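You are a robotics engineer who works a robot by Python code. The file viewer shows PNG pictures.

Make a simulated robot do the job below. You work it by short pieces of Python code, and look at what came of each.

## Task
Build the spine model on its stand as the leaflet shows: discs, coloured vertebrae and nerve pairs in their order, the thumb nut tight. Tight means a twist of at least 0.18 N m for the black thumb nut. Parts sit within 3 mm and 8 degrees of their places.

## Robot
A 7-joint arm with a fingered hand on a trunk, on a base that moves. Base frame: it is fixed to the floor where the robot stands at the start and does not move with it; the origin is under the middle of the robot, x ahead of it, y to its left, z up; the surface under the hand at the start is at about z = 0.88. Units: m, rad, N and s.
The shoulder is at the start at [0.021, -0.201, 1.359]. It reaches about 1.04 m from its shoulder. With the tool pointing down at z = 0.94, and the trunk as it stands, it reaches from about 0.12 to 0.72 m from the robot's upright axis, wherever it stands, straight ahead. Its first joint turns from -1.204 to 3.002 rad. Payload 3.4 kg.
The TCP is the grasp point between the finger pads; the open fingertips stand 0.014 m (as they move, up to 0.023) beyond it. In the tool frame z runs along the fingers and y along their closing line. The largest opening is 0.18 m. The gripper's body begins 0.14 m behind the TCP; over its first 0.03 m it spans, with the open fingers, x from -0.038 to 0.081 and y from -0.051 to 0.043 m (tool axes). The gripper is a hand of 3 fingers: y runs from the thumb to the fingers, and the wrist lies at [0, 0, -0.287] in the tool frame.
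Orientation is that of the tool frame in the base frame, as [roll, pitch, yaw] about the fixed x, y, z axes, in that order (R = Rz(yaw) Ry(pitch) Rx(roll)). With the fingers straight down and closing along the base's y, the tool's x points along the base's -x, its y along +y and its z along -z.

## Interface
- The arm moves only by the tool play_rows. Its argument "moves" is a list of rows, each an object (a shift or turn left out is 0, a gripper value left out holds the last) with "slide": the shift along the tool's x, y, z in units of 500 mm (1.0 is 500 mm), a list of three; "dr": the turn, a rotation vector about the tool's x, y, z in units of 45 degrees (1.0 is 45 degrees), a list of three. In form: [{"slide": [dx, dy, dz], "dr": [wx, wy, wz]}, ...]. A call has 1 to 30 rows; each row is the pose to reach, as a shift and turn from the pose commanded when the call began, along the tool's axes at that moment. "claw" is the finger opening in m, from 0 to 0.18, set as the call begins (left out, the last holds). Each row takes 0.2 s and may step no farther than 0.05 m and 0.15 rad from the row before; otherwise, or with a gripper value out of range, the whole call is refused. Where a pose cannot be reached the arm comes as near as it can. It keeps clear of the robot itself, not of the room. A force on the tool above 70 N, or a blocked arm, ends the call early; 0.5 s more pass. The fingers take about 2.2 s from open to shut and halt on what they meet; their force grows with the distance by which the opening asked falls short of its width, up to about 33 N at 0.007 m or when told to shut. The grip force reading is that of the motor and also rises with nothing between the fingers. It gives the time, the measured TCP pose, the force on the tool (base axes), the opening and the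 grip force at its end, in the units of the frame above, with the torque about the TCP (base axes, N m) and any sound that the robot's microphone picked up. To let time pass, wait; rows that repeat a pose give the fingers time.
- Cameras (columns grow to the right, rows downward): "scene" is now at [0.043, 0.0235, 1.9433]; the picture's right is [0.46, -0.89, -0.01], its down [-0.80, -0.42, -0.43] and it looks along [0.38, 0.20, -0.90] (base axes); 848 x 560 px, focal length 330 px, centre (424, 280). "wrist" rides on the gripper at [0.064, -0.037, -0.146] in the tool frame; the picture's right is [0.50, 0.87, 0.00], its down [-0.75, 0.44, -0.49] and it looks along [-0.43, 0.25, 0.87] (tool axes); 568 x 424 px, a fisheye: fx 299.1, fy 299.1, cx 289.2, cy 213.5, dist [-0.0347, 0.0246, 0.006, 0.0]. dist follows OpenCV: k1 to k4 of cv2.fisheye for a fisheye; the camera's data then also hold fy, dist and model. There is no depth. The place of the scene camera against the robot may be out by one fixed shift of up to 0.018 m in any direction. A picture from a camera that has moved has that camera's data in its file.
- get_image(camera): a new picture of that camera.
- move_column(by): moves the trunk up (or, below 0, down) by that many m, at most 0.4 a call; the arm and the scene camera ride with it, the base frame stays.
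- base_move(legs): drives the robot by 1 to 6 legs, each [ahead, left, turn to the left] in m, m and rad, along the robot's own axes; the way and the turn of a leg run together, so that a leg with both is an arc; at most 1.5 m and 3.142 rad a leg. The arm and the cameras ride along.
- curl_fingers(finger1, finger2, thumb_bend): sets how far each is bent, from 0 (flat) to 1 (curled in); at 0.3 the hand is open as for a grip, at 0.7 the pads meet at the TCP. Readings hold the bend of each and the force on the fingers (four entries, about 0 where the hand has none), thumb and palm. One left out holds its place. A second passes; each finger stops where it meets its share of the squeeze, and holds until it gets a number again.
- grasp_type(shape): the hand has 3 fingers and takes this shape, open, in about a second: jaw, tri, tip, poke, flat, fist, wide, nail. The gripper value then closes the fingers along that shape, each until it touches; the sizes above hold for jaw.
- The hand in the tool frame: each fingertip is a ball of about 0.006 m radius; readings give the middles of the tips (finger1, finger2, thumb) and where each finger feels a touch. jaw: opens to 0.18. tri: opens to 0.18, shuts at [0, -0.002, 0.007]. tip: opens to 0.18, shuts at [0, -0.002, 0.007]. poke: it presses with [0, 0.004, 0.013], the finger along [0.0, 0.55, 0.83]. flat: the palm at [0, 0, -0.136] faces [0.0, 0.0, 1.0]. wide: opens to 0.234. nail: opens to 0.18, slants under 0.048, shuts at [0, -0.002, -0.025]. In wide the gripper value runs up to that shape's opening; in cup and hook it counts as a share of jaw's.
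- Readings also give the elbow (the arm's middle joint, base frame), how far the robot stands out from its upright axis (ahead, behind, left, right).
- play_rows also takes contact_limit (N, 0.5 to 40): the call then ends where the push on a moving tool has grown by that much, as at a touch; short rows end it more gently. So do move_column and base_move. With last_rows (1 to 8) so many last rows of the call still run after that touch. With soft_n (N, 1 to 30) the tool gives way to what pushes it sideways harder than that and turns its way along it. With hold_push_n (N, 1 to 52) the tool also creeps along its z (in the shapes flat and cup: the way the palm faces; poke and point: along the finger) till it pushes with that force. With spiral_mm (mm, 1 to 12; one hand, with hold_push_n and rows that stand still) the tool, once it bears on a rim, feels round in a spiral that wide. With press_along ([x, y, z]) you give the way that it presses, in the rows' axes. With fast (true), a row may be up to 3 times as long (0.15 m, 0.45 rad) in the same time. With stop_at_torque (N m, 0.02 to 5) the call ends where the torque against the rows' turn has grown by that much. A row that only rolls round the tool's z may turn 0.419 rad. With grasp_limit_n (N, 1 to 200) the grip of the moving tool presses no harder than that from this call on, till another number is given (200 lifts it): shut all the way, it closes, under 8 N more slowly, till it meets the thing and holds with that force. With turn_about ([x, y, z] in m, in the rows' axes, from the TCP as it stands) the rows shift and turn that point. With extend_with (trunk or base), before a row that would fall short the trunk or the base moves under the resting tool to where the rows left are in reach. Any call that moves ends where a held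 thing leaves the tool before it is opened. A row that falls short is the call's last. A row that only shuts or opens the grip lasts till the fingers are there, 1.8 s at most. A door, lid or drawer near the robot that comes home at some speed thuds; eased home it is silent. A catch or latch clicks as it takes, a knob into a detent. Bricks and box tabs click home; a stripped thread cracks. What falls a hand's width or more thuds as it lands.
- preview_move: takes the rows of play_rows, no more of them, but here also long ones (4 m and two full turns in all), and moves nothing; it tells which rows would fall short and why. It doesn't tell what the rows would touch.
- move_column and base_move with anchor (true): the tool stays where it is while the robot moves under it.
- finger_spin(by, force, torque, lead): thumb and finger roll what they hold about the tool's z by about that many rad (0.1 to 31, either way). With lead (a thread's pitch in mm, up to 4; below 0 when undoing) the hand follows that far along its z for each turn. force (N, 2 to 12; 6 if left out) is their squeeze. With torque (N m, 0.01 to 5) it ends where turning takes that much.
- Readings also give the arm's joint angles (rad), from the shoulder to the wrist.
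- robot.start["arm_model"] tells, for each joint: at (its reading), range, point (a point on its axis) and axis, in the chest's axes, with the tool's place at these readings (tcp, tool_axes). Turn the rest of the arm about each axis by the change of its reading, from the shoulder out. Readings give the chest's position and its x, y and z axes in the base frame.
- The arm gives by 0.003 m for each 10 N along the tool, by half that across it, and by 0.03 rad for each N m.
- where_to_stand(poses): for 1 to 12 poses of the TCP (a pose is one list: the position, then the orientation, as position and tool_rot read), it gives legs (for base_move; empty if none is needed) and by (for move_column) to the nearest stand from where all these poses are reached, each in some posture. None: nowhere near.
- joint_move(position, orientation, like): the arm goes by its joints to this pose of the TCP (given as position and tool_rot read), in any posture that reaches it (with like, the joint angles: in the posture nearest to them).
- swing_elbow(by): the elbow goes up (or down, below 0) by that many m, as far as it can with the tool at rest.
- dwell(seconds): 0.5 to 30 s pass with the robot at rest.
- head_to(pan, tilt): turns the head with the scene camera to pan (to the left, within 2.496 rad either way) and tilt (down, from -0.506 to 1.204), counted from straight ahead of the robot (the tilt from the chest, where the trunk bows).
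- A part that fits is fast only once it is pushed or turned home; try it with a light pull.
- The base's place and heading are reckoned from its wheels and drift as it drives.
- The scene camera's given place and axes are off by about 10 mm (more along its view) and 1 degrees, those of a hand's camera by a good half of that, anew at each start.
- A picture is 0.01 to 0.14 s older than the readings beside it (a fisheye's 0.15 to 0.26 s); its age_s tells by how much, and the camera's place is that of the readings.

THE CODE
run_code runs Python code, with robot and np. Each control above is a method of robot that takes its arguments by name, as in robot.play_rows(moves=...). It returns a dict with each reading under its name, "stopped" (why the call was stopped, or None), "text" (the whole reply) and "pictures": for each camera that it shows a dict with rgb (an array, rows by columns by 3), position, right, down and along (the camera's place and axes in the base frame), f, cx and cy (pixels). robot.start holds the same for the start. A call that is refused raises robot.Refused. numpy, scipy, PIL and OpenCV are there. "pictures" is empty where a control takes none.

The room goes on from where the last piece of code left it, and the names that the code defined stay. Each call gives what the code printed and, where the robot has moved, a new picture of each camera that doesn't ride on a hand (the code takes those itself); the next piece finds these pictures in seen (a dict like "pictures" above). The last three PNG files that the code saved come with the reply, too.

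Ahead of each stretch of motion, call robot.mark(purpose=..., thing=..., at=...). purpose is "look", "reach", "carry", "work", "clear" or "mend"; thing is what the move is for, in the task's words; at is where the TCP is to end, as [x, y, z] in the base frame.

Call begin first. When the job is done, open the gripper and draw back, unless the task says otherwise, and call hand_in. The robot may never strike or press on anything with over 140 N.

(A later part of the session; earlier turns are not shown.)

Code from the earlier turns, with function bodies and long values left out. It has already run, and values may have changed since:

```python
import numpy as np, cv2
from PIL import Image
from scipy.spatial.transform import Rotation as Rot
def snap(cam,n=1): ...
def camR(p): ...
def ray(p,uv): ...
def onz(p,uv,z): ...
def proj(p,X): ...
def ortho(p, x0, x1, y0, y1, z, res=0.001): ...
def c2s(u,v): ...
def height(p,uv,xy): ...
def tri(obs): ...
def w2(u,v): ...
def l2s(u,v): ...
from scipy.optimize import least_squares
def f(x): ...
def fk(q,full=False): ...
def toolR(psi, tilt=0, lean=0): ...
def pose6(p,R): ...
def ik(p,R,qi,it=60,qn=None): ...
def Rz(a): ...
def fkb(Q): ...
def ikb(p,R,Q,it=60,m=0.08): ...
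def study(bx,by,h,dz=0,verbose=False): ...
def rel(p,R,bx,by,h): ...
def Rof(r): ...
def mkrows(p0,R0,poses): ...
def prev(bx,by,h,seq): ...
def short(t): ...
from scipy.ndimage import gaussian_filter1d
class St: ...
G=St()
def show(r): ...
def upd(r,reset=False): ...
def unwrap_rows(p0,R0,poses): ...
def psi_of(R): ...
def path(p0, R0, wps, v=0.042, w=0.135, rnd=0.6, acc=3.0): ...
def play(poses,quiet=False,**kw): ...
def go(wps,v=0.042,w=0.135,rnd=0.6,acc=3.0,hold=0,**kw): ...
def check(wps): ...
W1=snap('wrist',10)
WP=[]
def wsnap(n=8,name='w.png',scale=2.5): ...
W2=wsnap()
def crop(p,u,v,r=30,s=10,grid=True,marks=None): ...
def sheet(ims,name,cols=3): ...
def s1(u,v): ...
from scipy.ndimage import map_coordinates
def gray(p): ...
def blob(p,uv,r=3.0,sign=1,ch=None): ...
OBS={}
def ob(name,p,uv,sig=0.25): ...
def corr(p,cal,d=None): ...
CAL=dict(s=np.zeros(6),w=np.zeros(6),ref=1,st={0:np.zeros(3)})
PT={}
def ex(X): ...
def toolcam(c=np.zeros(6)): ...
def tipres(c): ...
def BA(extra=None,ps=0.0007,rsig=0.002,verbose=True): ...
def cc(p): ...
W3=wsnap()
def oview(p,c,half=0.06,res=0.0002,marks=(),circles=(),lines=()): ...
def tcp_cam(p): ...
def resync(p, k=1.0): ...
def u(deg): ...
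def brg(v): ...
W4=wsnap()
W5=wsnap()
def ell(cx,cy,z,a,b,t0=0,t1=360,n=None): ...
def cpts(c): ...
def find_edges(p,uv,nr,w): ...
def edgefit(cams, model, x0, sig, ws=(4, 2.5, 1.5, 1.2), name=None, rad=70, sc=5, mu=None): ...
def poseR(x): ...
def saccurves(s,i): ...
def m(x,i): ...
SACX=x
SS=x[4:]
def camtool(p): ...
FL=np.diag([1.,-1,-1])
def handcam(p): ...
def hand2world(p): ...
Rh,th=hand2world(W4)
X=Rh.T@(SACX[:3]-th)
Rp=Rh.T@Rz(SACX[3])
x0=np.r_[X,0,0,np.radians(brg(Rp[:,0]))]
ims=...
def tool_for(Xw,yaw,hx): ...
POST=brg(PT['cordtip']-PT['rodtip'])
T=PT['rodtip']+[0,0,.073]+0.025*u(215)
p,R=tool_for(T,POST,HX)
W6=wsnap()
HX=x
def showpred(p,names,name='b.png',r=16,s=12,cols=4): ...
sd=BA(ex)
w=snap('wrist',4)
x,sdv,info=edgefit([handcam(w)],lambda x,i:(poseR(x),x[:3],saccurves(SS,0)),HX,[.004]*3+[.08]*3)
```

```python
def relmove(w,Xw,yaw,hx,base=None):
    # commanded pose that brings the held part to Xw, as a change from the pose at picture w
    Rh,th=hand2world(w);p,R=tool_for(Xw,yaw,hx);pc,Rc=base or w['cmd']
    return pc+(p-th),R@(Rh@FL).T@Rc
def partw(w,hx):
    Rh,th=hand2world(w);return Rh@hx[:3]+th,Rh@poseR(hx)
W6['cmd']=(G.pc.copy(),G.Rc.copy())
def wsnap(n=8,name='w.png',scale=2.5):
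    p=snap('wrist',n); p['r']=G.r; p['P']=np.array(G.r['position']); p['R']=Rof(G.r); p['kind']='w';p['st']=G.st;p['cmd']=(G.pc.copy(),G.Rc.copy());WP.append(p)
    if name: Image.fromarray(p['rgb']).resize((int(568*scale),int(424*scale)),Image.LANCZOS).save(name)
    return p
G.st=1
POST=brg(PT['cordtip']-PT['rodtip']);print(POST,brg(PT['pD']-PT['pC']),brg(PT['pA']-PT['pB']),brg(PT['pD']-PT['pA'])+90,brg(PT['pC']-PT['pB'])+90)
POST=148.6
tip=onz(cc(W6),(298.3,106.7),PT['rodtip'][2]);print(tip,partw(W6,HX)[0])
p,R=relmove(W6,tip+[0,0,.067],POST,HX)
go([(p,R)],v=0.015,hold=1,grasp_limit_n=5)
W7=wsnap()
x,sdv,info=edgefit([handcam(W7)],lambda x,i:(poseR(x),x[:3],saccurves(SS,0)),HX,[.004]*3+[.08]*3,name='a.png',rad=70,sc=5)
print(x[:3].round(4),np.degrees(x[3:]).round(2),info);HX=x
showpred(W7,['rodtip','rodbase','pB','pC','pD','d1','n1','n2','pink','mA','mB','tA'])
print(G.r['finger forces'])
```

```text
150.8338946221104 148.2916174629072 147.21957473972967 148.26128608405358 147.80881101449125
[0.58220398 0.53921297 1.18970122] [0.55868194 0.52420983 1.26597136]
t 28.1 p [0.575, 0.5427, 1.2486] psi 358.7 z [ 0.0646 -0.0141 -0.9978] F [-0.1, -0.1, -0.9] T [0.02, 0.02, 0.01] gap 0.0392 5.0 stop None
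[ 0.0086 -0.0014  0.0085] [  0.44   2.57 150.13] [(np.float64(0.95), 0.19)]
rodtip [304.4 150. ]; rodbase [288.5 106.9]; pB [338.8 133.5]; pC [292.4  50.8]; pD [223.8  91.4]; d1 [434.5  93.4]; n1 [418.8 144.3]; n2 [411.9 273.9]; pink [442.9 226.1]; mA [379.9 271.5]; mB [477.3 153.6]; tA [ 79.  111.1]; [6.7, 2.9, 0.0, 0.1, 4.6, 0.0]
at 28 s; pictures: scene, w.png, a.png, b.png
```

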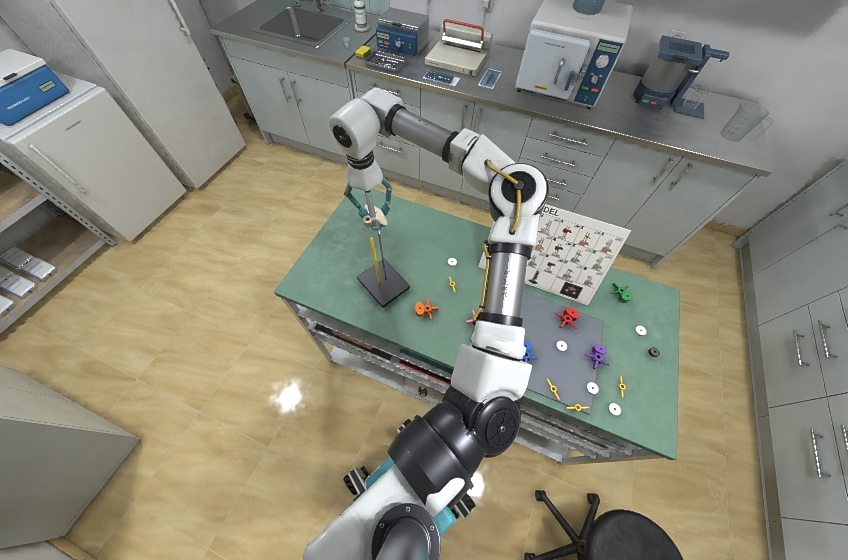

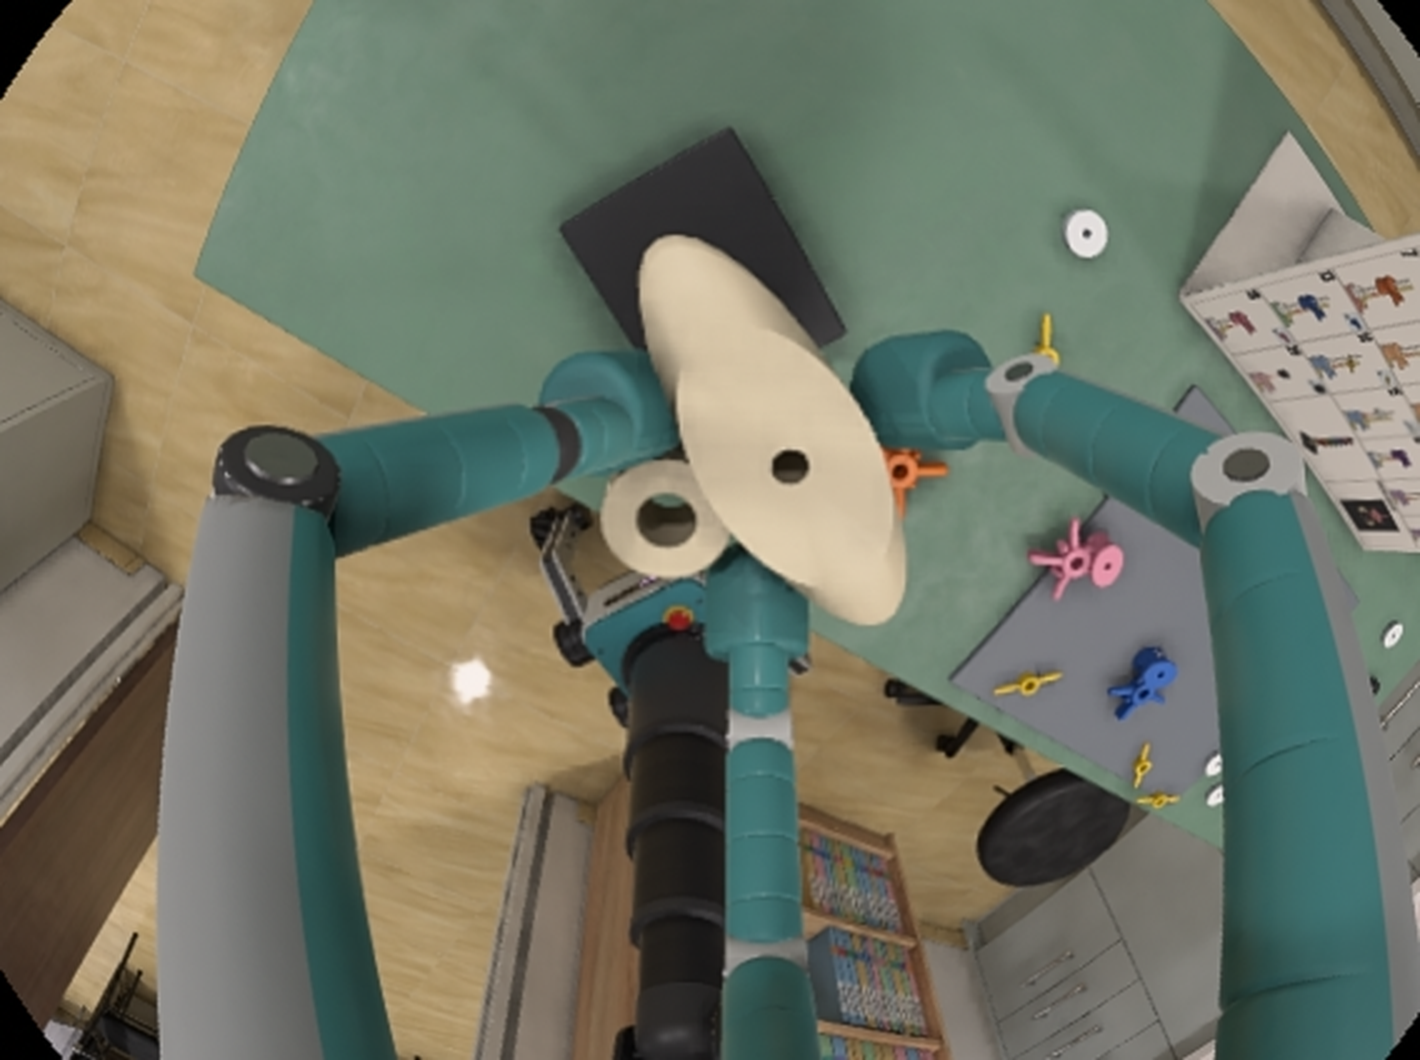

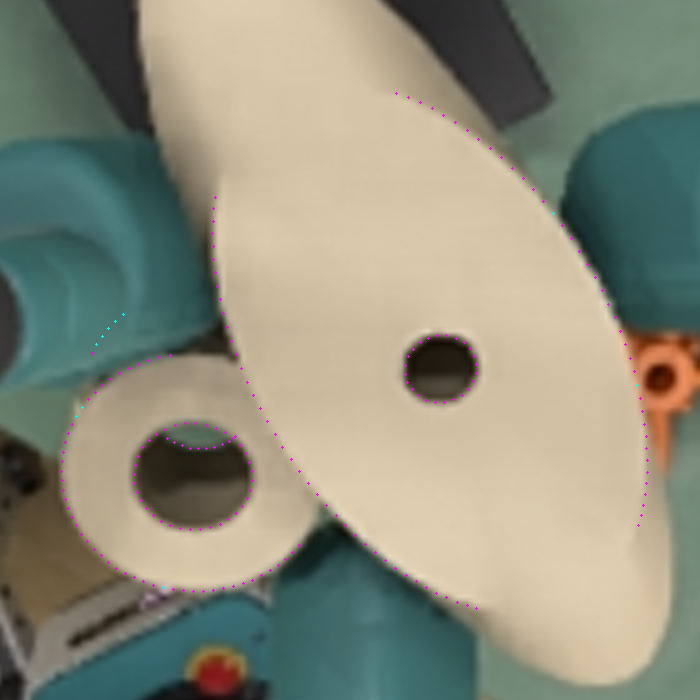

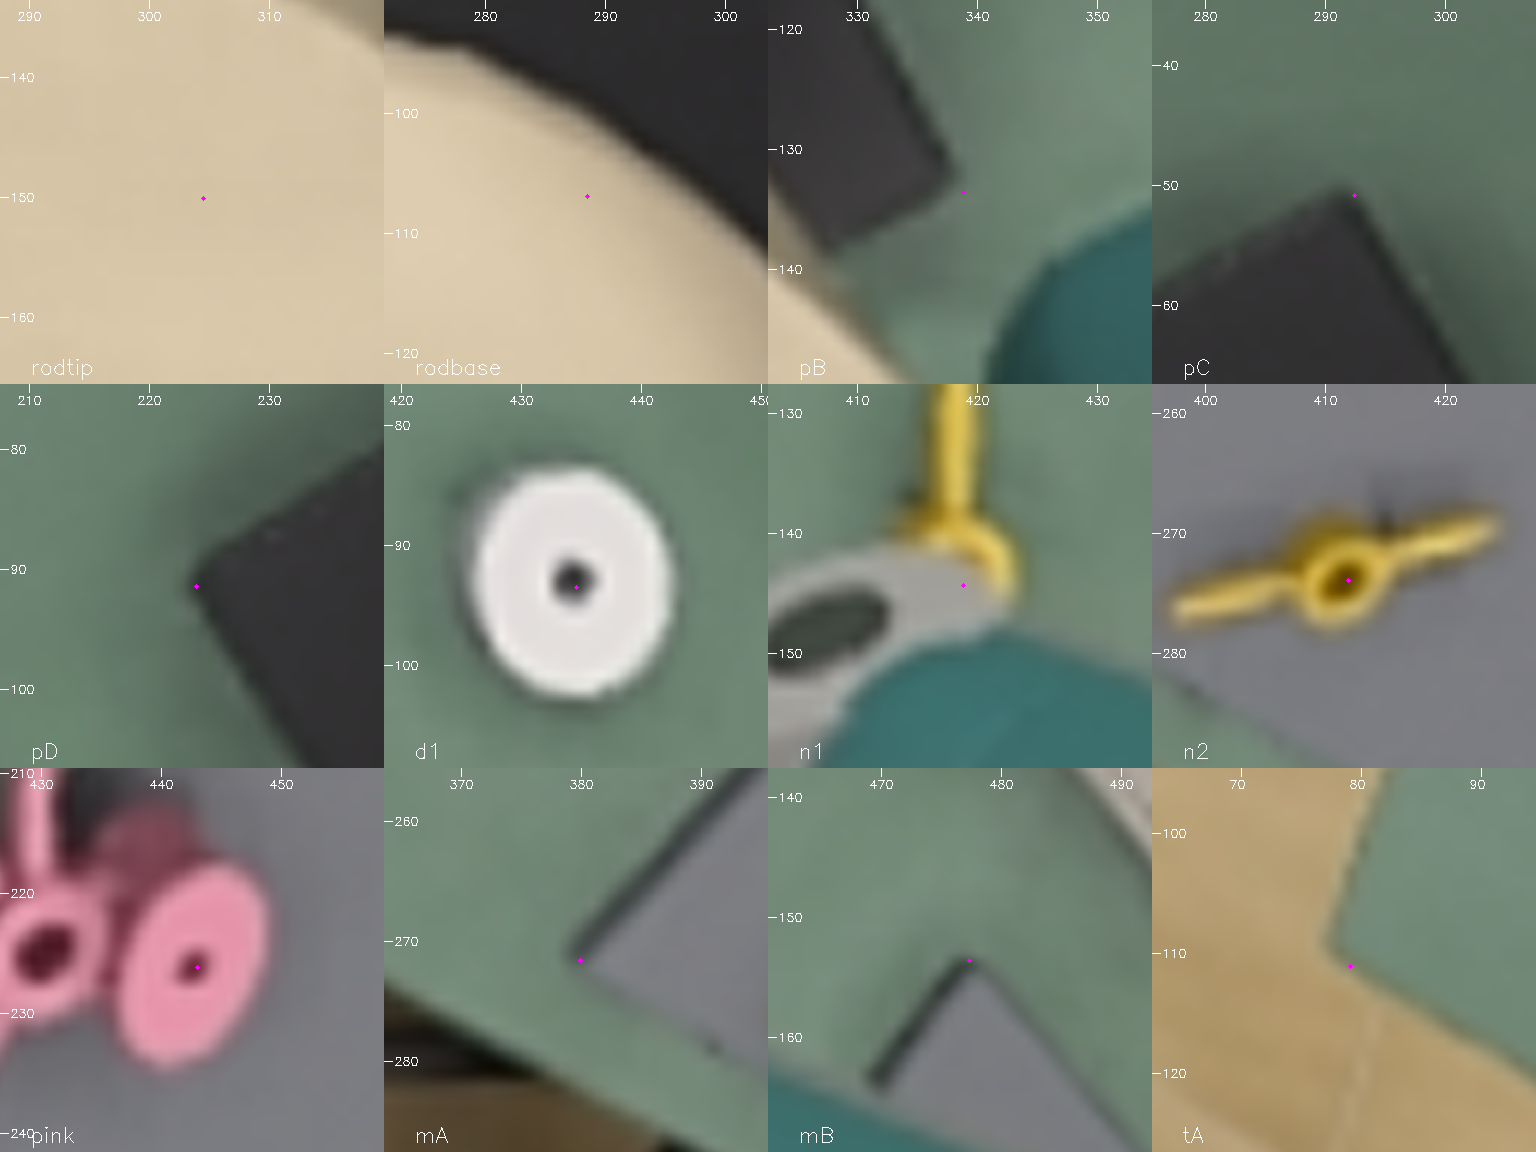

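```python
def track(pa,pb,k,r=7):
    # carry an observed point from picture pa to a similar picture pb by patch alignment
    uv=[o[1] for o in OBS[k] if o[0] is pa][0];g=proj(cc(pb),PT[k])+(uv-proj(cc(pa),PT[k]))
    e=1e-3;J=lambda p:np.array([(proj(cc(p),PT[k]+d)-proj(cc(p),PT[k]))/e for d in([e,0,0],[0,e,0])]).T
    A=J(pb)@np.linalg.inv(J(pa));a=np.arange(-r,r+1.);U,V=np.meshgrid(a,a);D=np.c_[U.ravel(),V.ravel()];wt=np.exp(-(D**2).sum(1)/(r*r))
    ga,gb=gaussian_filter1d(gaussian_filter1d(gray(pa),.6,0),.6,1),gaussian_filter1d(gaussian_filter1d(gray(pb),.6,0),.6,1)
    nz=lambda z:(z-np.average(z,weights=wt))/np.sqrt(np.average((z-np.average(z,weights=wt))**2,weights=wt)+1)
    t=nz(map_coordinates(ga,(uv+D).T[::-1],order=1))
    f=lambda x:(nz(map_coordinates(gb,(x+D@A.T).T[::-1],order=1))-t)*np.sqrt(wt/wt.sum())
    best=min((g+[i,j] for i in range(-3,4) for j in range(-3,4)),key=lambda x:(f(x)**2).sum())
    s=least_squares(f,best,diff_step=None,x_scale=1.0,jac='3-point');return s.x,np.sqrt(2*s.cost)
for k in ['pB','pC','pD','d1','n2','pink','mA','mB','tA','blue','n3','n4','d6']:
    uv,e=track(W6,W7,k);print(k,uv.round(1),round(e,2))
    if e<.35: ob(k,W7,uv,[o[2] for o in OBS[k] if o[0] is W6][0])
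sd=BA(ex,ps=0.001,rsig=0.003)
def handdelta(a,b):
    Ra,ta=hand2world(a);Rb,tb=hand2world(b)
    print('seen-cmd',((tb-ta-(b['cmd'][0]-a['cmd'][0]))*1000).round(2),(Rot.from_matrix(Rb@Ra.T@(b['cmd'][1]@a['cmd'][1].T).T).as_rotvec()*1000).round(1))
handdelta(W6,W7)
tip=onz(cc(W6),(298.3,106.7),PT['rodtip'][2]);X,R=partw(W7,HX);print(tip,X,X-0.06*R[:,2],R[:,2])
Ra,ta=hand2world(W6);Rb=W7['cmd'][1]@W6['cmd'][1].T@Ra;tb=ta+W7['cmd'][0]-W6['cmd'][0];X2=Rb@HX[:3]+tb;R2=Rb@poseR(HX);print(X2,X2-.06*R2[:,2])
```

```text
pB [338.2 133. ] 0.1
pC [291.6  49.7] 0.06
pD [222.5  90.8] 0.1
d1 [434.3  92.9] 0.1
n2 [411.5 274.2] 0.27
pink [443.2 225.2] 0.85
mA [379.4 271.9] 0.2
mB [477.3 152.7] 0.16
tA [ 77.2 110.2] 0.19
blue [463.9 269.6] 0.13
n3 [456.5 305.5] 0.24
n4 [463.3 319.7] 0.33
d6 [556.6 253.4] 0.62
cost 77.96721398725073 n 436 s [ 0.0221  0.0177 -0.0197  0.0103  0.0059 -0.0134] 
w [ 0.     -0.0027  0.0048 -0.0066  0.0037  0.0137] +- [0.0014 0.0016 0.0018 0.0003 0.0003 0.0005] {0: array([-0.00316551, -0.00196895, -0.00960284])} 
tips [ 0.9  0.4  0.7 -0.8 -0.3  0.1  0.7  0.1  1.4 -0.3 -0.8 -1.3 -1.   1.4
 -0.2 -1.5 -0.2  1.6]
s [-0.4 -0.3 -0.9 -0.2 -0.1  0.5] rms 0.50 []
s [-0.1 -0.6  1.1  0.2 -0.  -0.4] rms 0.37 []
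w [ 1.1 -0.5 -1.3  0.2  0.2  0.2] rms 0.75 []
w [ 1.  -1.  -0.2  0.6  0.3  0.2] rms 0.69 []
w [-1.2 -1.4  3.9 -0.9 -0.6 -0.2] rms 0.54 []
w [ 1.1 -0.2  1.2 -0.5  0.3  0.3] rms 0.60 []
w [ 3.1  1.6 -0.1  1.6  0.6  1.8] rms 0.55 []
w [-0.7 -4.7 -6.  -1.  -0.2 -0.3] rms 0.59 []
w [-1.4 -0.4 -0.2  0.1  0.1 -0.6] rms 0.30 []
w [-1.4 -0.6  0.5 -0.2 -0.4 -1.4] rms 0.47 []
seen-cmd [-0.41 -0.96  1.01] [-5.3  2.4  9. ]
[0.582305   0.53968076 1.19002296] [0.58143112 0.53924747 1.25787931] [0.58267597 0.5389039  1.19789321] [-0.02074755  0.00572619  0.99976835]
[0.5818052  0.5400848  1.25687652] [0.58319449 0.54004969 1.19689262]
at 28 s; pictures: none, as the robot has not moved
```

```python
def line(p0,R0,p1,R1,n):
    rv=Rot.from_matrix(R1@R0.T).as_rotvec()
    return [(p0+(p1-p0)*s,Rot.from_rotvec(rv*s).as_matrix()@R0) for s in np.arange(1,n+1)/n]
p,R=relmove(W7,tip+[0,-0.0002,.064],POST,HX)
print((p-G.pc)*1000)
robot.mark(purpose='carry',thing='sacrum',at=[0.577,0.542,1.06])
ps=line(G.pc,G.Rc,p,R,2)+line(p,R,p-[0,0,.014],R,8)
r=play(ps,contact_limit=2.5)
print(r['text'])
W8=wsnap()
x,sdv,info=edgefit([handcam(W8)],lambda x,i:(poseR(x),x[:3],saccurves(SS,0)),HX,[.004]*3+[.08]*3,name='a.png',rad=70,sc=5)
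print(x[:3].round(4),np.degrees(x[3:]).round(2),info)
```

```text
[ 0.69330174  0.31202623 -3.67935106]
time_s: 29.8
position: [0.5759, 0.5422, 1.2426]
tool_rot: [3.141, -0.05, -0.021]
ft_force: [1.2, -0.4, -1.2]
wrist_torque: [-0.03, 0.03, -0.03]
finger_gap: 0.0393
finger_force: 4.6
shape: jaw
bend: [0.61, 0.63, 0.61]
finger forces: [6.9, 2.5, 0.1, 0.0, 4.8, 0.0]
fingertips: [[0.024, 0.0143, 0.007], [-0.0189, 0.0121, 0.0069], [-0.0006, -0.0232, 0.0055]]
touch: [[0.0201, 0.0111, 0.0071], [-0.0152, 0.0131, 0.006], [0.0033, -0.021, 0.0059]]
joint angles: [-0.852, 2.271, 0.857, 1.269, -1.171, 1.574, -0.297]
elbow: [0.4774, 0.1957, 1.5186]
joints allow a turn about the tool's z of: [3.491, -2.618]
trunk travel left (down, up): [-0.463, 0.079]
robot x, y, heading: [-0.0567, 0.2534, 1.008]
stands out: [0.668, 0.284, 0.259, 0.569]
chest position: [-0.0454, 0.2515, 1.3571]
chest axes: [[0.5309, 0.8474, -0.0061], [-0.8474, 0.531, 0.0053], [0.0077, 0.0024, 1.0]]
head pan, tilt: [-0.719, 1.051]
stopped in row 6: the force on the tool changed by as much as was asked; the commanded pose now lies on the row's line, as far along as the tool got
t 29.8 p [0.5759, 0.5422, 1.2426] psi 358.8 z [ 0.05   -0.0016 -0.9988] F [1.2, -0.4, -1.2] T [-0.03, 0.03, -0.03] gap 0.0393 4.6 stop stopped in row 6: the force on the tool changed by as much as was asked; the commanded pose now lies on the row's line, as far along as the tool got
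time_s: 29.8
position: [0.5759, 0.5422, 1.2426]
tool_rot: [3.141, -0.05, -0.021]
ft_force: [1.2, -0.4, -1.2]
wrist_torque: [-0.03, 0.03, -0.03]
finger_gap: 0.0393
finger_force: 4.6
shape: jaw
bend: [0.61, 0.63, 0.61]
finger forces: [6.9, 2.5, 0.1, 0.0, 4.8, 0.0]
fingertips: [[0.024, 0.0143, 0.007], [-0.0189, 0.0121, 0.0069], [-0.0006, -0.0232, 0.0055]]
touch: [[0.0201, 0.0111, 0.0071], [-0.0152, 0.0131, 0.006], [0.0033, -0.021, 0.0059]]
joint angles: [-0.852, 2.271, 0.857, 1.269, -1.171, 1.574, -0.297]
elbow: [0.4774, 0.1957, 1.5186]
joints allow a turn about the tool's z of: [3.491, -2.618]
trunk travel left (down, up): [-0.463, 0.079]
robot x, y, heading: [-0.0567, 0.2534, 1.008]
stands out: [0.668, 0.284, 0.259, 0.569]
chest position: [-0.0454, 0.2515, 1.3571]
chest axes: [[0.5309, 0.8474, -0.0061], [-0.8474, 0.531, 0.0053], [0.0077, 0.0024, 1.0]]
head pan, tilt: [-0.719, 1.051]
stopped in row 6: the force on the tool changed by as much as was asked; the commanded pose now lies on the row's line, as far along as the tool got
[ 0.0084 -0.0013  0.0088] [5.000e-02 2.240e+00 1.498e+02] [(np.float64(0.96), 0.21)]
at 30 s; pictures: scene, w.png, a.png
```

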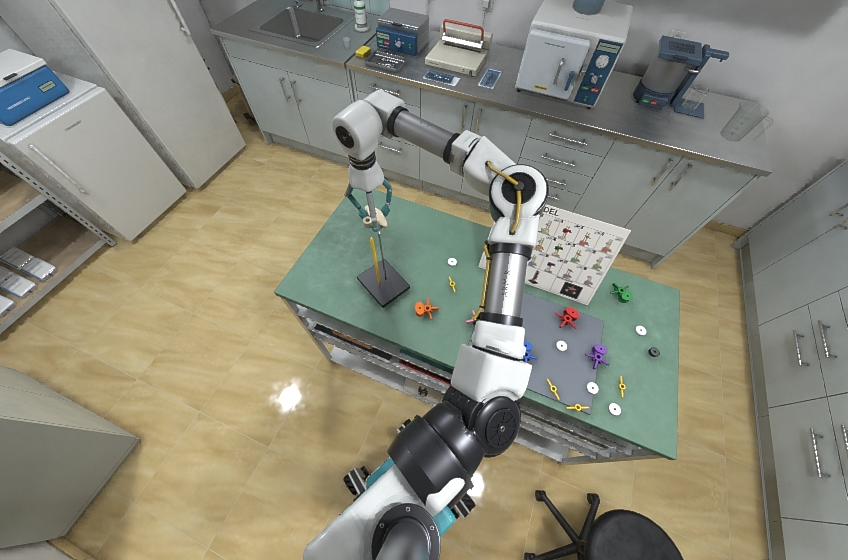

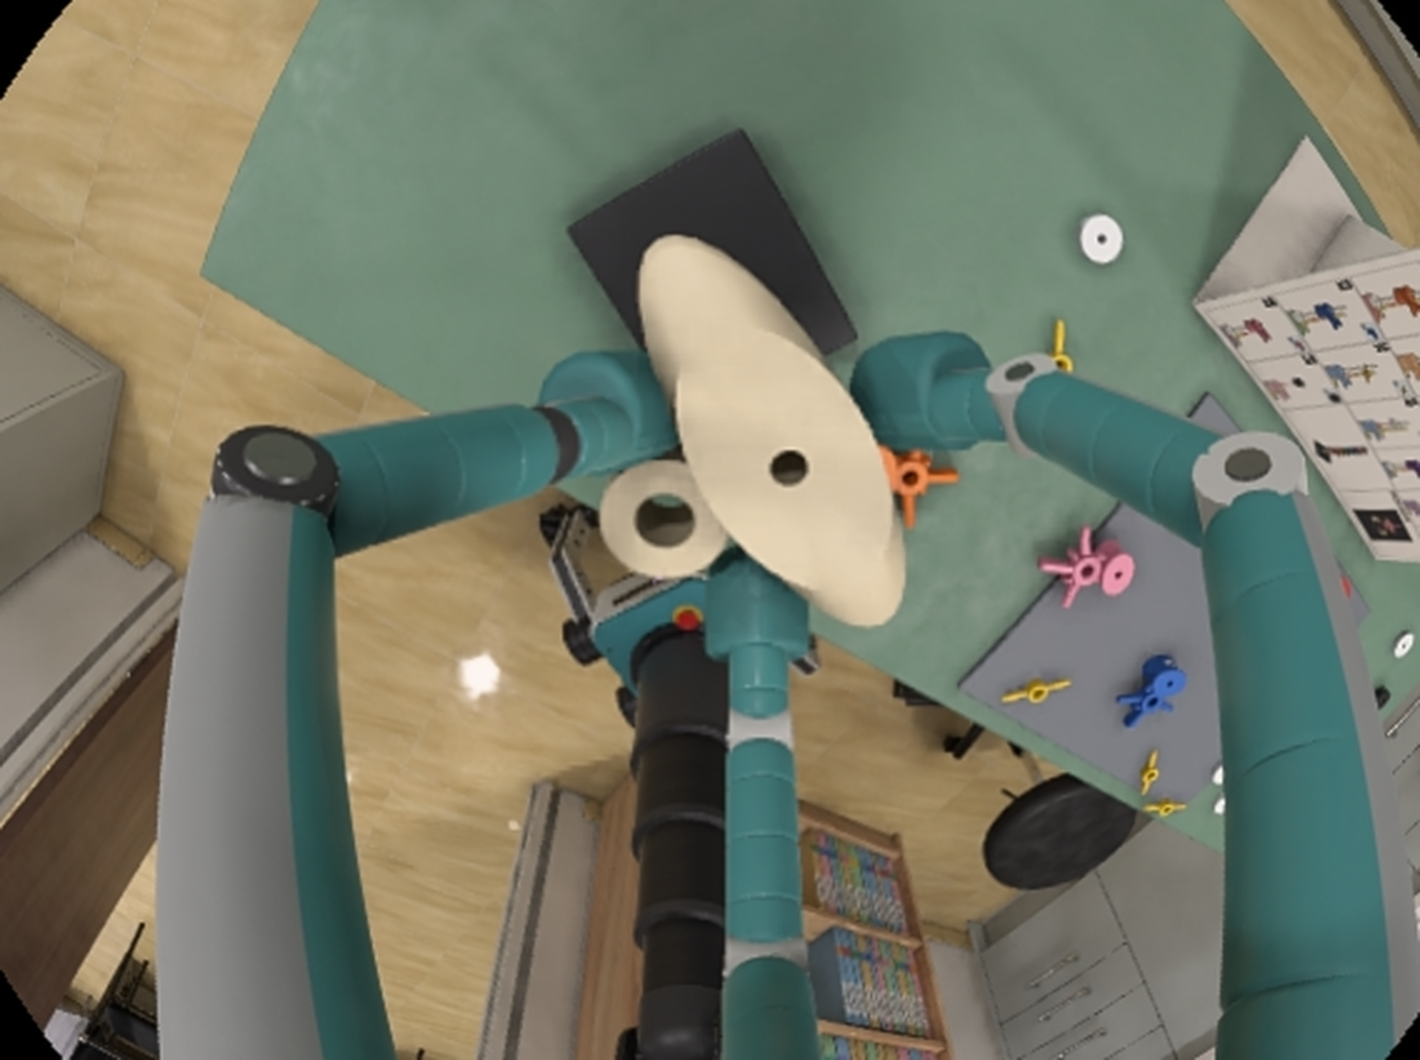

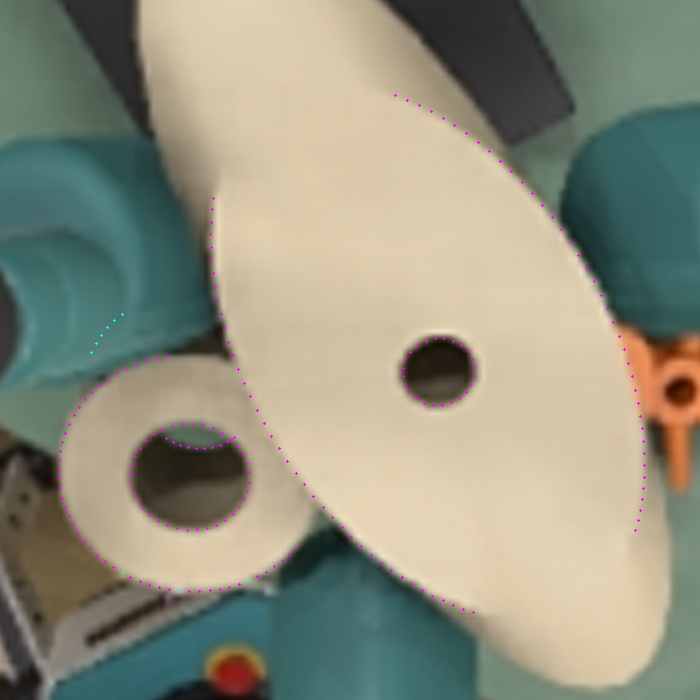

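```python
r=robot.dwell(seconds=1.0);G.r=r;print(r['text'])
```

```text
time_s: 30.8
position: [0.5759, 0.5423, 1.2426]
tool_rot: [3.141, -0.05, -0.021]
ft_force: [0.9, 0.2, -0.3]
mean force: [0.09, 0.11, -0.52]
wrist_torque: [0.0, 0.02, -0.02]
finger_gap: 0.0395
finger_force: 5.0
shape: jaw
bend: [0.6, 0.63, 0.61]
finger forces: [6.4, 2.5, 0.1, 0.0, 4.7, 0.0]
fingertips: [[0.0243, 0.0124, 0.0074], [-0.0195, 0.0116, 0.0059], [0.0001, -0.0241, 0.0067]]
touch: [[0.0211, 0.0112, 0.0067], [-0.0153, 0.0133, 0.0064], [0.0022, -0.021, 0.0058]]
joint angles: [-0.85, 2.271, 0.857, 1.271, -1.171, 1.573, -0.297]
elbow: [0.4774, 0.1957, 1.5186]
trunk travel left (down, up): [-0.463, 0.079]
robot x, y, heading: [-0.0566, 0.2534, 1.008]
stands out: [0.668, 0.284, 0.259, 0.57]
chest position: [-0.0453, 0.2515, 1.3571]
chest axes: [[0.5309, 0.8474, -0.0062], [-0.8474, 0.531, 0.0054], [0.0079, 0.0024, 1.0]]
head pan, tilt: [-0.719, 1.051]
at 31 s; pictures: scene
```

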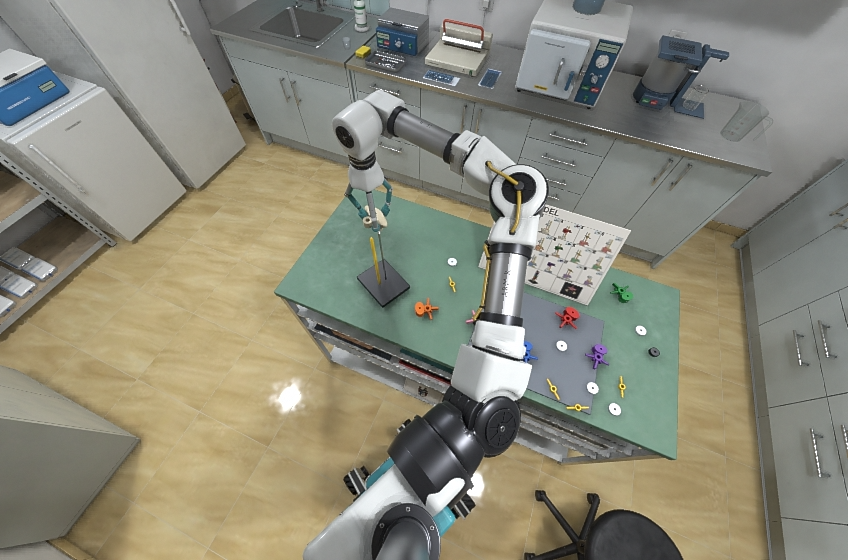

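```python
ZT=0.882
def hp(p):
    g=np.log(gray(p)+12);g=cv2.GaussianBlur(g,(0,0),.8)-cv2.GaussianBlur(g,(0,0),4);return np.clip(128+np.tanh(g*12)*120,0,255).astype(np.uint8)
UU,VV=np.meshgrid(np.arange(568.),np.arange(424.));UV=np.c_[UU.ravel(),VV.ravel()]
handmask=np.zeros((424,568),np.uint8)
for poly in ([(20,424),(25,160),(170,100),(240,85),(420,95),(568,160),(568,424),(470,424),(470,235),(385,190),(375,260),(335,275),(335,424),(275,424),(270,245),(215,205),(145,230),(155,424)],):
    cv2.fillPoly(handmask,[np.array(poly,np.int32)],1)
def relpose(pa,pb,verbose=True):
    # refine pb's camera pose against pa's by table and floor features
    A=cc(pa);ia=hp(pa);ib=hp(pb);Xs=[];Us=[];Ws=[]
    for rep in range(2):
      B=cc(pb);Xs=[];Us=[];K=[]
      for z in (ZT,0.0):
        X=onz(A,UV,z);d=ray(A,UV);Xt=onz(A,UV,ZT)
        ex_=Xt[:,0]-(0.415+0.1045*(Xt[:,1]-0.91)*1.0);ey=Xt[:,1]-(0.91-0.1*(Xt[:,0]-0.415))
        ont=(ex_>-.003)&(ey<.003)&(ex_<.59)&(Xt[:,1]>-.45)
        leaf=(Xt[:,0]>0.70)&(Xt[:,1]<0.27)
        ok=(ont&~leaf) if z else ((ex_<-.06)|(ey>.06))&(np.hypot(X[:,0]+.057,X[:,1]-.25)>.42)&(X[:,0]>-.9)&(X[:,1]<1.9)&(X[:,1]>-.5)&(X[:,0]<1.4)
        ok&=(d[:,2]<-.35)&(np.hypot(UV[:,0]-289,UV[:,1]-213)<300)&(handmask.ravel()==0)
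        uvb=proj(B,X);ok&=(uvb[:,0]>8)&(uvb[:,0]<560)&(uvb[:,1]>8)&(uvb[:,1]<416)
        ui=np.clip(np.nan_to_num(uvb),0,[567,423]).astype(int);ok&=handmask[ui[:,1],ui[:,0]]==0
        m=cv2.erode(ok.reshape(424,568).astype(np.uint8),np.ones((5,5)))
        wb=cv2.remap(ib,*[uvb[:,k].reshape(424,568).astype(np.float32) for k in(0,1)],cv2.INTER_CUBIC)
        c=cv2.goodFeaturesToTrack(ia,200,.01,7,mask=m,blockSize=7)
        if c is None: continue
        c2,st,err=cv2.calcOpticalFlowPyrLK(ia,wb,c,None,winSize=(15,15),maxLevel=1,criteria=(3,50,.001))
        c3,st2,_=cv2.calcOpticalFlowPyrLK(wb,ia,c2,None,winSize=(15,15),maxLevel=1,criteria=(3,50,.001))
        g=(st.ravel()==1)&(np.linalg.norm(c3-c,axis=2).ravel()<.15)&(err.ravel()<14)
        if g.sum()<2: continue
        Xs.append(onz(A,c[g,0],z));Us.append(proj(B,onz(A,c2[g,0],z)));K+=[z>0]*g.sum()
      X=np.concatenate(Xs);Uo=np.concatenate(Us);K=np.array(K)
      r=least_squares(lambda d:np.r_[(proj(corr(pb,CAL,d),X)-Uo).ravel()/.15,d/([.006]*3+[.002]*3)],pb.get('d',np.zeros(6)),loss='cauchy',x_scale=.001)
      pb['d']=r.x
    e=np.linalg.norm(proj(cc(pb),X)-Uo,axis=1);sd=np.sqrt(np.diag(np.linalg.inv(r.jac.T@r.jac)))
    if verbose: print('relpose n',K.sum(),(~K).sum(),'med',np.median(e[K]).round(2),np.median(e[~K]).round(2),'d',(r.x*1000).round(1),'sd',(sd*1000).round(2))
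HX8=x
for w,hx in((W7,HX),(W8,HX8)):
    relpose(W6,w);X,R=partw(w,hx);print('top',((X-tip)*1000).round(2),'bottom',((X-.06*R[:,2]-tip)*1000).round(2),R[:,2].round(4))
handdelta(W6,W7)
for w in (W3,W2):
    xx,sdv,info=edgefit([cc(w)],lambda x,i:(poseR(x),x[:3],saccurves(SS,0 if w is W3 else -1)),np.r_[PT['sac'],0,0,SACX[3]],[.004]*3+[.08]*3);print(xx[:3].round(4),np.degrees(xx[3:]).round(2),np.degrees(sdv[3:]).round(2))
S2=snap('scene',10);sheet([crop(S2,378,225,25,20)],'a.png')
```

```text
relpose n 33 50 med 0.17 0.26 d [-1.6 -1.9  1.6 -0.9 -0.4 -2. ] sd [0.22 0.22 0.16 0.16 0.19 0.16]
top [-1.28 -0.44 67.27] bottom [ 0.04 -0.79  7.29] [-0.0221  0.0058  0.9997]
relpose n 25 48 med 0.19 0.28 d [ 1.7 -5.4  0.6 -0.3  0.5 -0.7] sd [0.22 0.22 0.18 0.17 0.2  0.18]
top [ 1.65  1.89 60.73] bottom [2.49 1.83 0.73] [-0.0141  0.001   0.9999]
seen-cmd [-0.81 -0.98  0.42] [-5.5  1.1 10. ]
[0.3714 0.287  0.9423] [ -0.23  -0.11 -14.83] [0.28 0.24 0.14]
[0.3724 0.2873 0.9437] [ -0.2    0.73 -15.05] [2.06 0.95 0.6 ]
at 31 s; pictures: a.png
```

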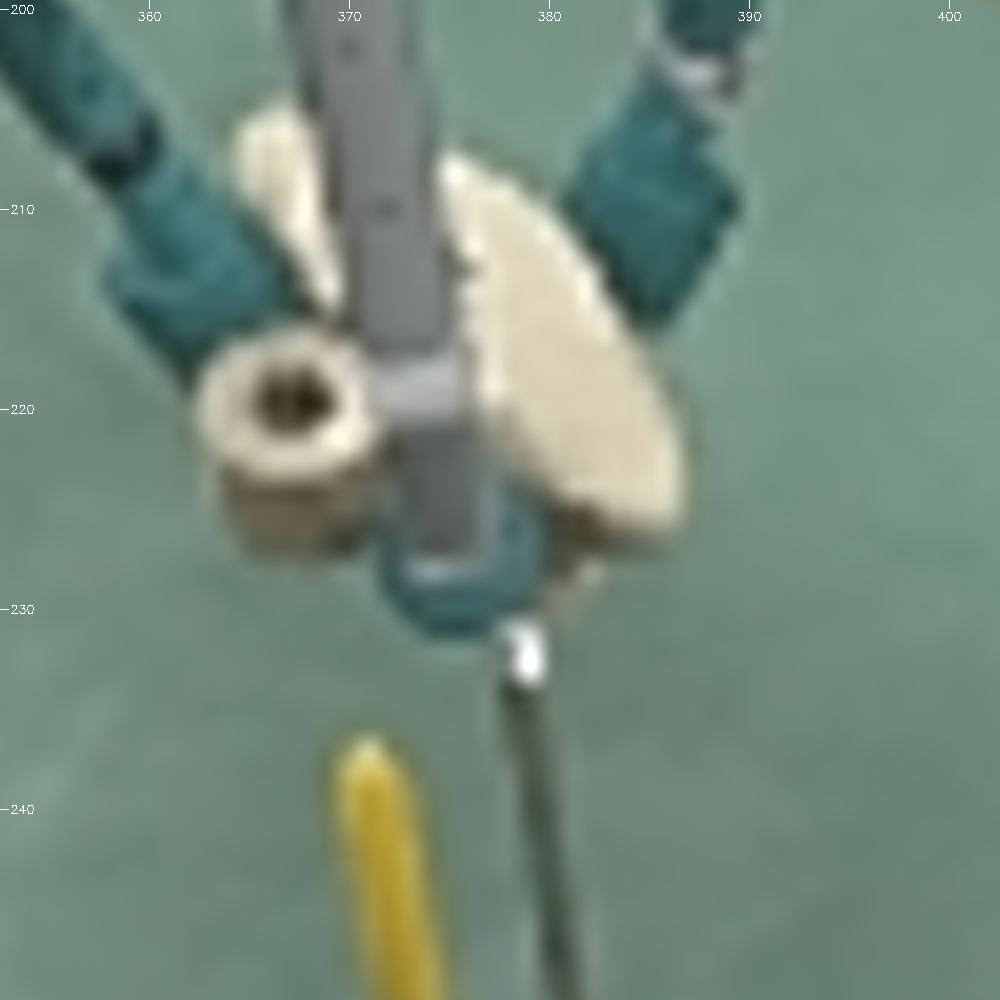

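```python
W9=wsnap(name=None)
def fitsac(w,hx):
    x,sdv,info=edgefit([handcam(w)],lambda x,i:(poseR(x),x[:3],saccurves(SS,0)),hx,[.004]*3+[.08]*3)
    print(x[:3].round(4),np.degrees(x[3:]).round(2),info);return x
HX9=fitsac(W9,HX8)
relpose(W6,W9);X,R=partw(W9,HX9);print('top',((X-tip)*1000).round(2),'bottom',((X-.06*R[:,2]-tip)*1000).round(2),R[:,2].round(4))
for w in (W6,W7,W8,W9):
    Rh,th=hand2world(w);print(w['cmd'][0].round(4),w['P'],tcp_cam(w)[0].round(4),th.round(4),w['age_s'],Rot.from_matrix(w['cmd'][1]).as_euler('xyz').round(4),w['r']['tool_rot'],Rot.from_matrix(Rh@FL).as_euler('xyz').round(4),w['r']['joint angles'])
```

```text
[ 0.0086 -0.0012  0.0087] [  0.18   2.4  150.08] [(np.float64(0.96), 0.22)]
relpose n 23 44 med 0.14 0.25 d [ 1.6 -5.2  0.7 -0.4  0.3 -0.6] sd [0.25 0.22 0.18 0.17 0.22 0.17]
top [ 1.85  1.81 60.72] bottom [2.52 1.91 0.73] [-0.011  -0.0017  0.9999]
[0.5537 0.5271 1.2585] [0.5514 0.528  1.257 ] [0.5508 0.5268 1.2577] [0.5502 0.5267 1.2572] 0.177 [ 3.1138 -0.0485 -0.0505] [3.112, -0.049, -0.051] [ 3.1134 -0.0534 -0.0559] [-0.789, 2.264, 0.838, 1.349, -1.159, 1.614, -0.213]
[0.5774 0.5421 1.2491] [0.575  0.5427 1.2486] [0.5735 0.5414 1.2502] [0.573  0.5407 1.2482] 0.18 [ 3.1344 -0.0632 -0.0268] [3.129, -0.065, -0.023] [ 3.1285 -0.0671 -0.0219] [-0.84, 2.279, 0.859, 1.274, -1.182, 1.588, -0.286]
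[0.5759 0.5422 1.2426] [0.5759 0.5422 1.2426] [0.5757 0.5423 1.2425] [0.5761 0.543  1.2415] 0.174 [ 3.141 -0.05  -0.021] [3.141, -0.05, -0.021] [ 3.1399 -0.0531 -0.0209] [-0.852, 2.271, 0.857, 1.269, -1.171, 1.574, -0.297]
[0.5759 0.5422 1.2426] [0.5759 0.5423 1.2426] [0.5758 0.5424 1.2425] [0.5761 0.5429 1.2416] 0.177 [ 3.141 -0.05  -0.021] [3.141, -0.05, -0.021] [ 3.1403 -0.0529 -0.0207] [-0.85, 2.271, 0.857, 1.271, -1.171, 1.573, -0.297]
at 31 s; pictures: none, as the robot has not moved
```

```python
robot.mark(purpose='mend',thing='sacrum',at=[0.574,0.541,1.243])
p,R=relmove(W9,tip+[0,0,.0615],POST,HX9);print((p-G.pc)*1000)
play([(G.pc+[0,0,.001],G.Rc),(p+[0,0,.0005],R),(p,R),(p,R),(p,R)])
W10=wsnap(name=None);HX=fitsac(W10,HX9)
relpose(W6,W10);X,R=partw(W10,HX);print('top',((X-tip)*1000).round(2),'bottom',((X-.06*R[:,2]-tip)*1000).round(2),R[:,2].round(4),brg(R[:,0]))
```

```text
[-1.94652591 -1.78436168  0.8623564 ]
t 31.8 p [0.5739, 0.5412, 1.2442] psi 358.2 z [ 0.0368 -0.0057 -0.9993] F [-0.4, 0.3, -1.0] T [-0.03, 0.02, -0.01] gap 0.0395 5.3 stop None
[ 0.0087 -0.0012  0.0086] [  0.21   2.78 150.14] [(np.float64(0.96), 0.21)]
relpose n 32 50 med 0.18 0.26 d [ 1.1 -3.9  3.2 -1.9  1.4 -0.9] sd [0.25 0.21 0.17 0.17 0.21 0.17]
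top [-0.09 -0.09 61.2 ] bottom [-0.56 -0.19  1.2 ] [0.0078 0.0015 1.    ] 148.46350980880902
at 32 s; pictures: scene
```

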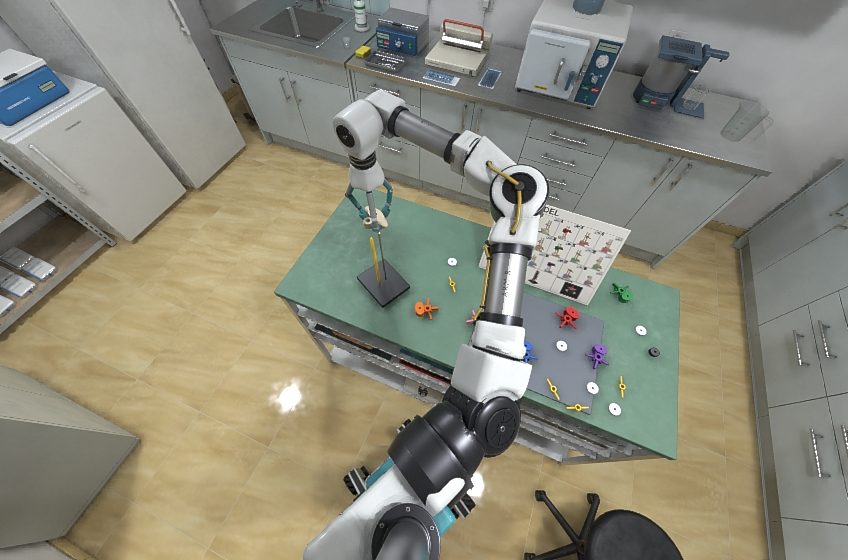

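```python
robot.mark(purpose='carry',thing='sacrum',at=[0.575,0.541,1.06])
p0=G.pc.copy()
r=play([(p0+[.0003,0.0001,-dz],G.Rc) for dz in (.0015,.003,.005,.008,.012,.017,.022,.027,.032)],contact_limit=2.5)
W11=wsnap();HX=fitsac(W11,HX)
relpose(W6,W11);X,R=partw(W11,HX);print('top',((X-tip)*1000).round(2),'bottom',((X-.06*R[:,2]-tip)*1000).round(2),R[:,2].round(4),brg(R[:,0]))
```

```text
time_s: 33.0
position: [0.5734, 0.5415, 1.2422]
tool_rot: [3.137, -0.037, -0.031]
ft_force: [-0.5, 0.4, -0.8]
wrist_torque: [-0.02, 0.02, 0.04]
finger_gap: 0.0397
finger_force: 5.2
shape: jaw
bend: [0.6, 0.63, 0.61]
finger forces: [6.3, 2.5, 0.0, 0.1, 4.7, 0.0]
fingertips: [[0.0255, 0.0132, 0.0073], [-0.0195, 0.0116, 0.0059], [0.0001, -0.0241, 0.0067]]
touch: [[0.0216, 0.0115, 0.0067], [-0.0141, 0.0131, 0.0062], [0.002, -0.0204, 0.0062]]
joint angles: [-0.85, 2.271, 0.853, 1.269, -1.159, 1.58, -0.291]
elbow: [0.4758, 0.1973, 1.5192]
joints allow a turn about the tool's z of: [3.491, -2.618]
trunk travel left (down, up): [-0.463, 0.079]
robot x, y, heading: [-0.0567, 0.2534, 1.008]
stands out: [0.666, 0.284, 0.259, 0.569]
chest position: [-0.0454, 0.2515, 1.3571]
chest axes: [[0.5309, 0.8474, -0.0061], [-0.8474, 0.531, 0.0053], [0.0077, 0.0024, 1.0]]
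head pan, tilt: [-0.719, 1.051]
stopped in row 4: the force on the tool changed by as much as was asked; the commanded pose now lies on the row's line, as far along as the tool got
t 33.0 p [0.5734, 0.5415, 1.2422] psi 358.2 z [ 0.0368 -0.0057 -0.9993] F [-0.5, 0.4, -0.8] T [-0.02, 0.02, 0.04] gap 0.0397 5.2 stop stopped in row 4: the force on the tool changed by as much as was asked; the commanded pose now lies on the row's line, as far along as the tool got
[ 0.0089 -0.0009  0.0089] [ -0.25   2.87 150.49] [(np.float64(0.96), 0.21)]
relpose n 30 49 med 0.19 0.3 d [ 0.5 -5.3  0.8  0.5 -0.4 -0.1] sd [0.24 0.2  0.17 0.16 0.19 0.15]
top [-0.    0.82 60.56] bottom [-0.54  0.24  0.56] [0.009  0.0096 0.9999] 148.77358855394067
at 33 s; pictures: scene, w.png
```

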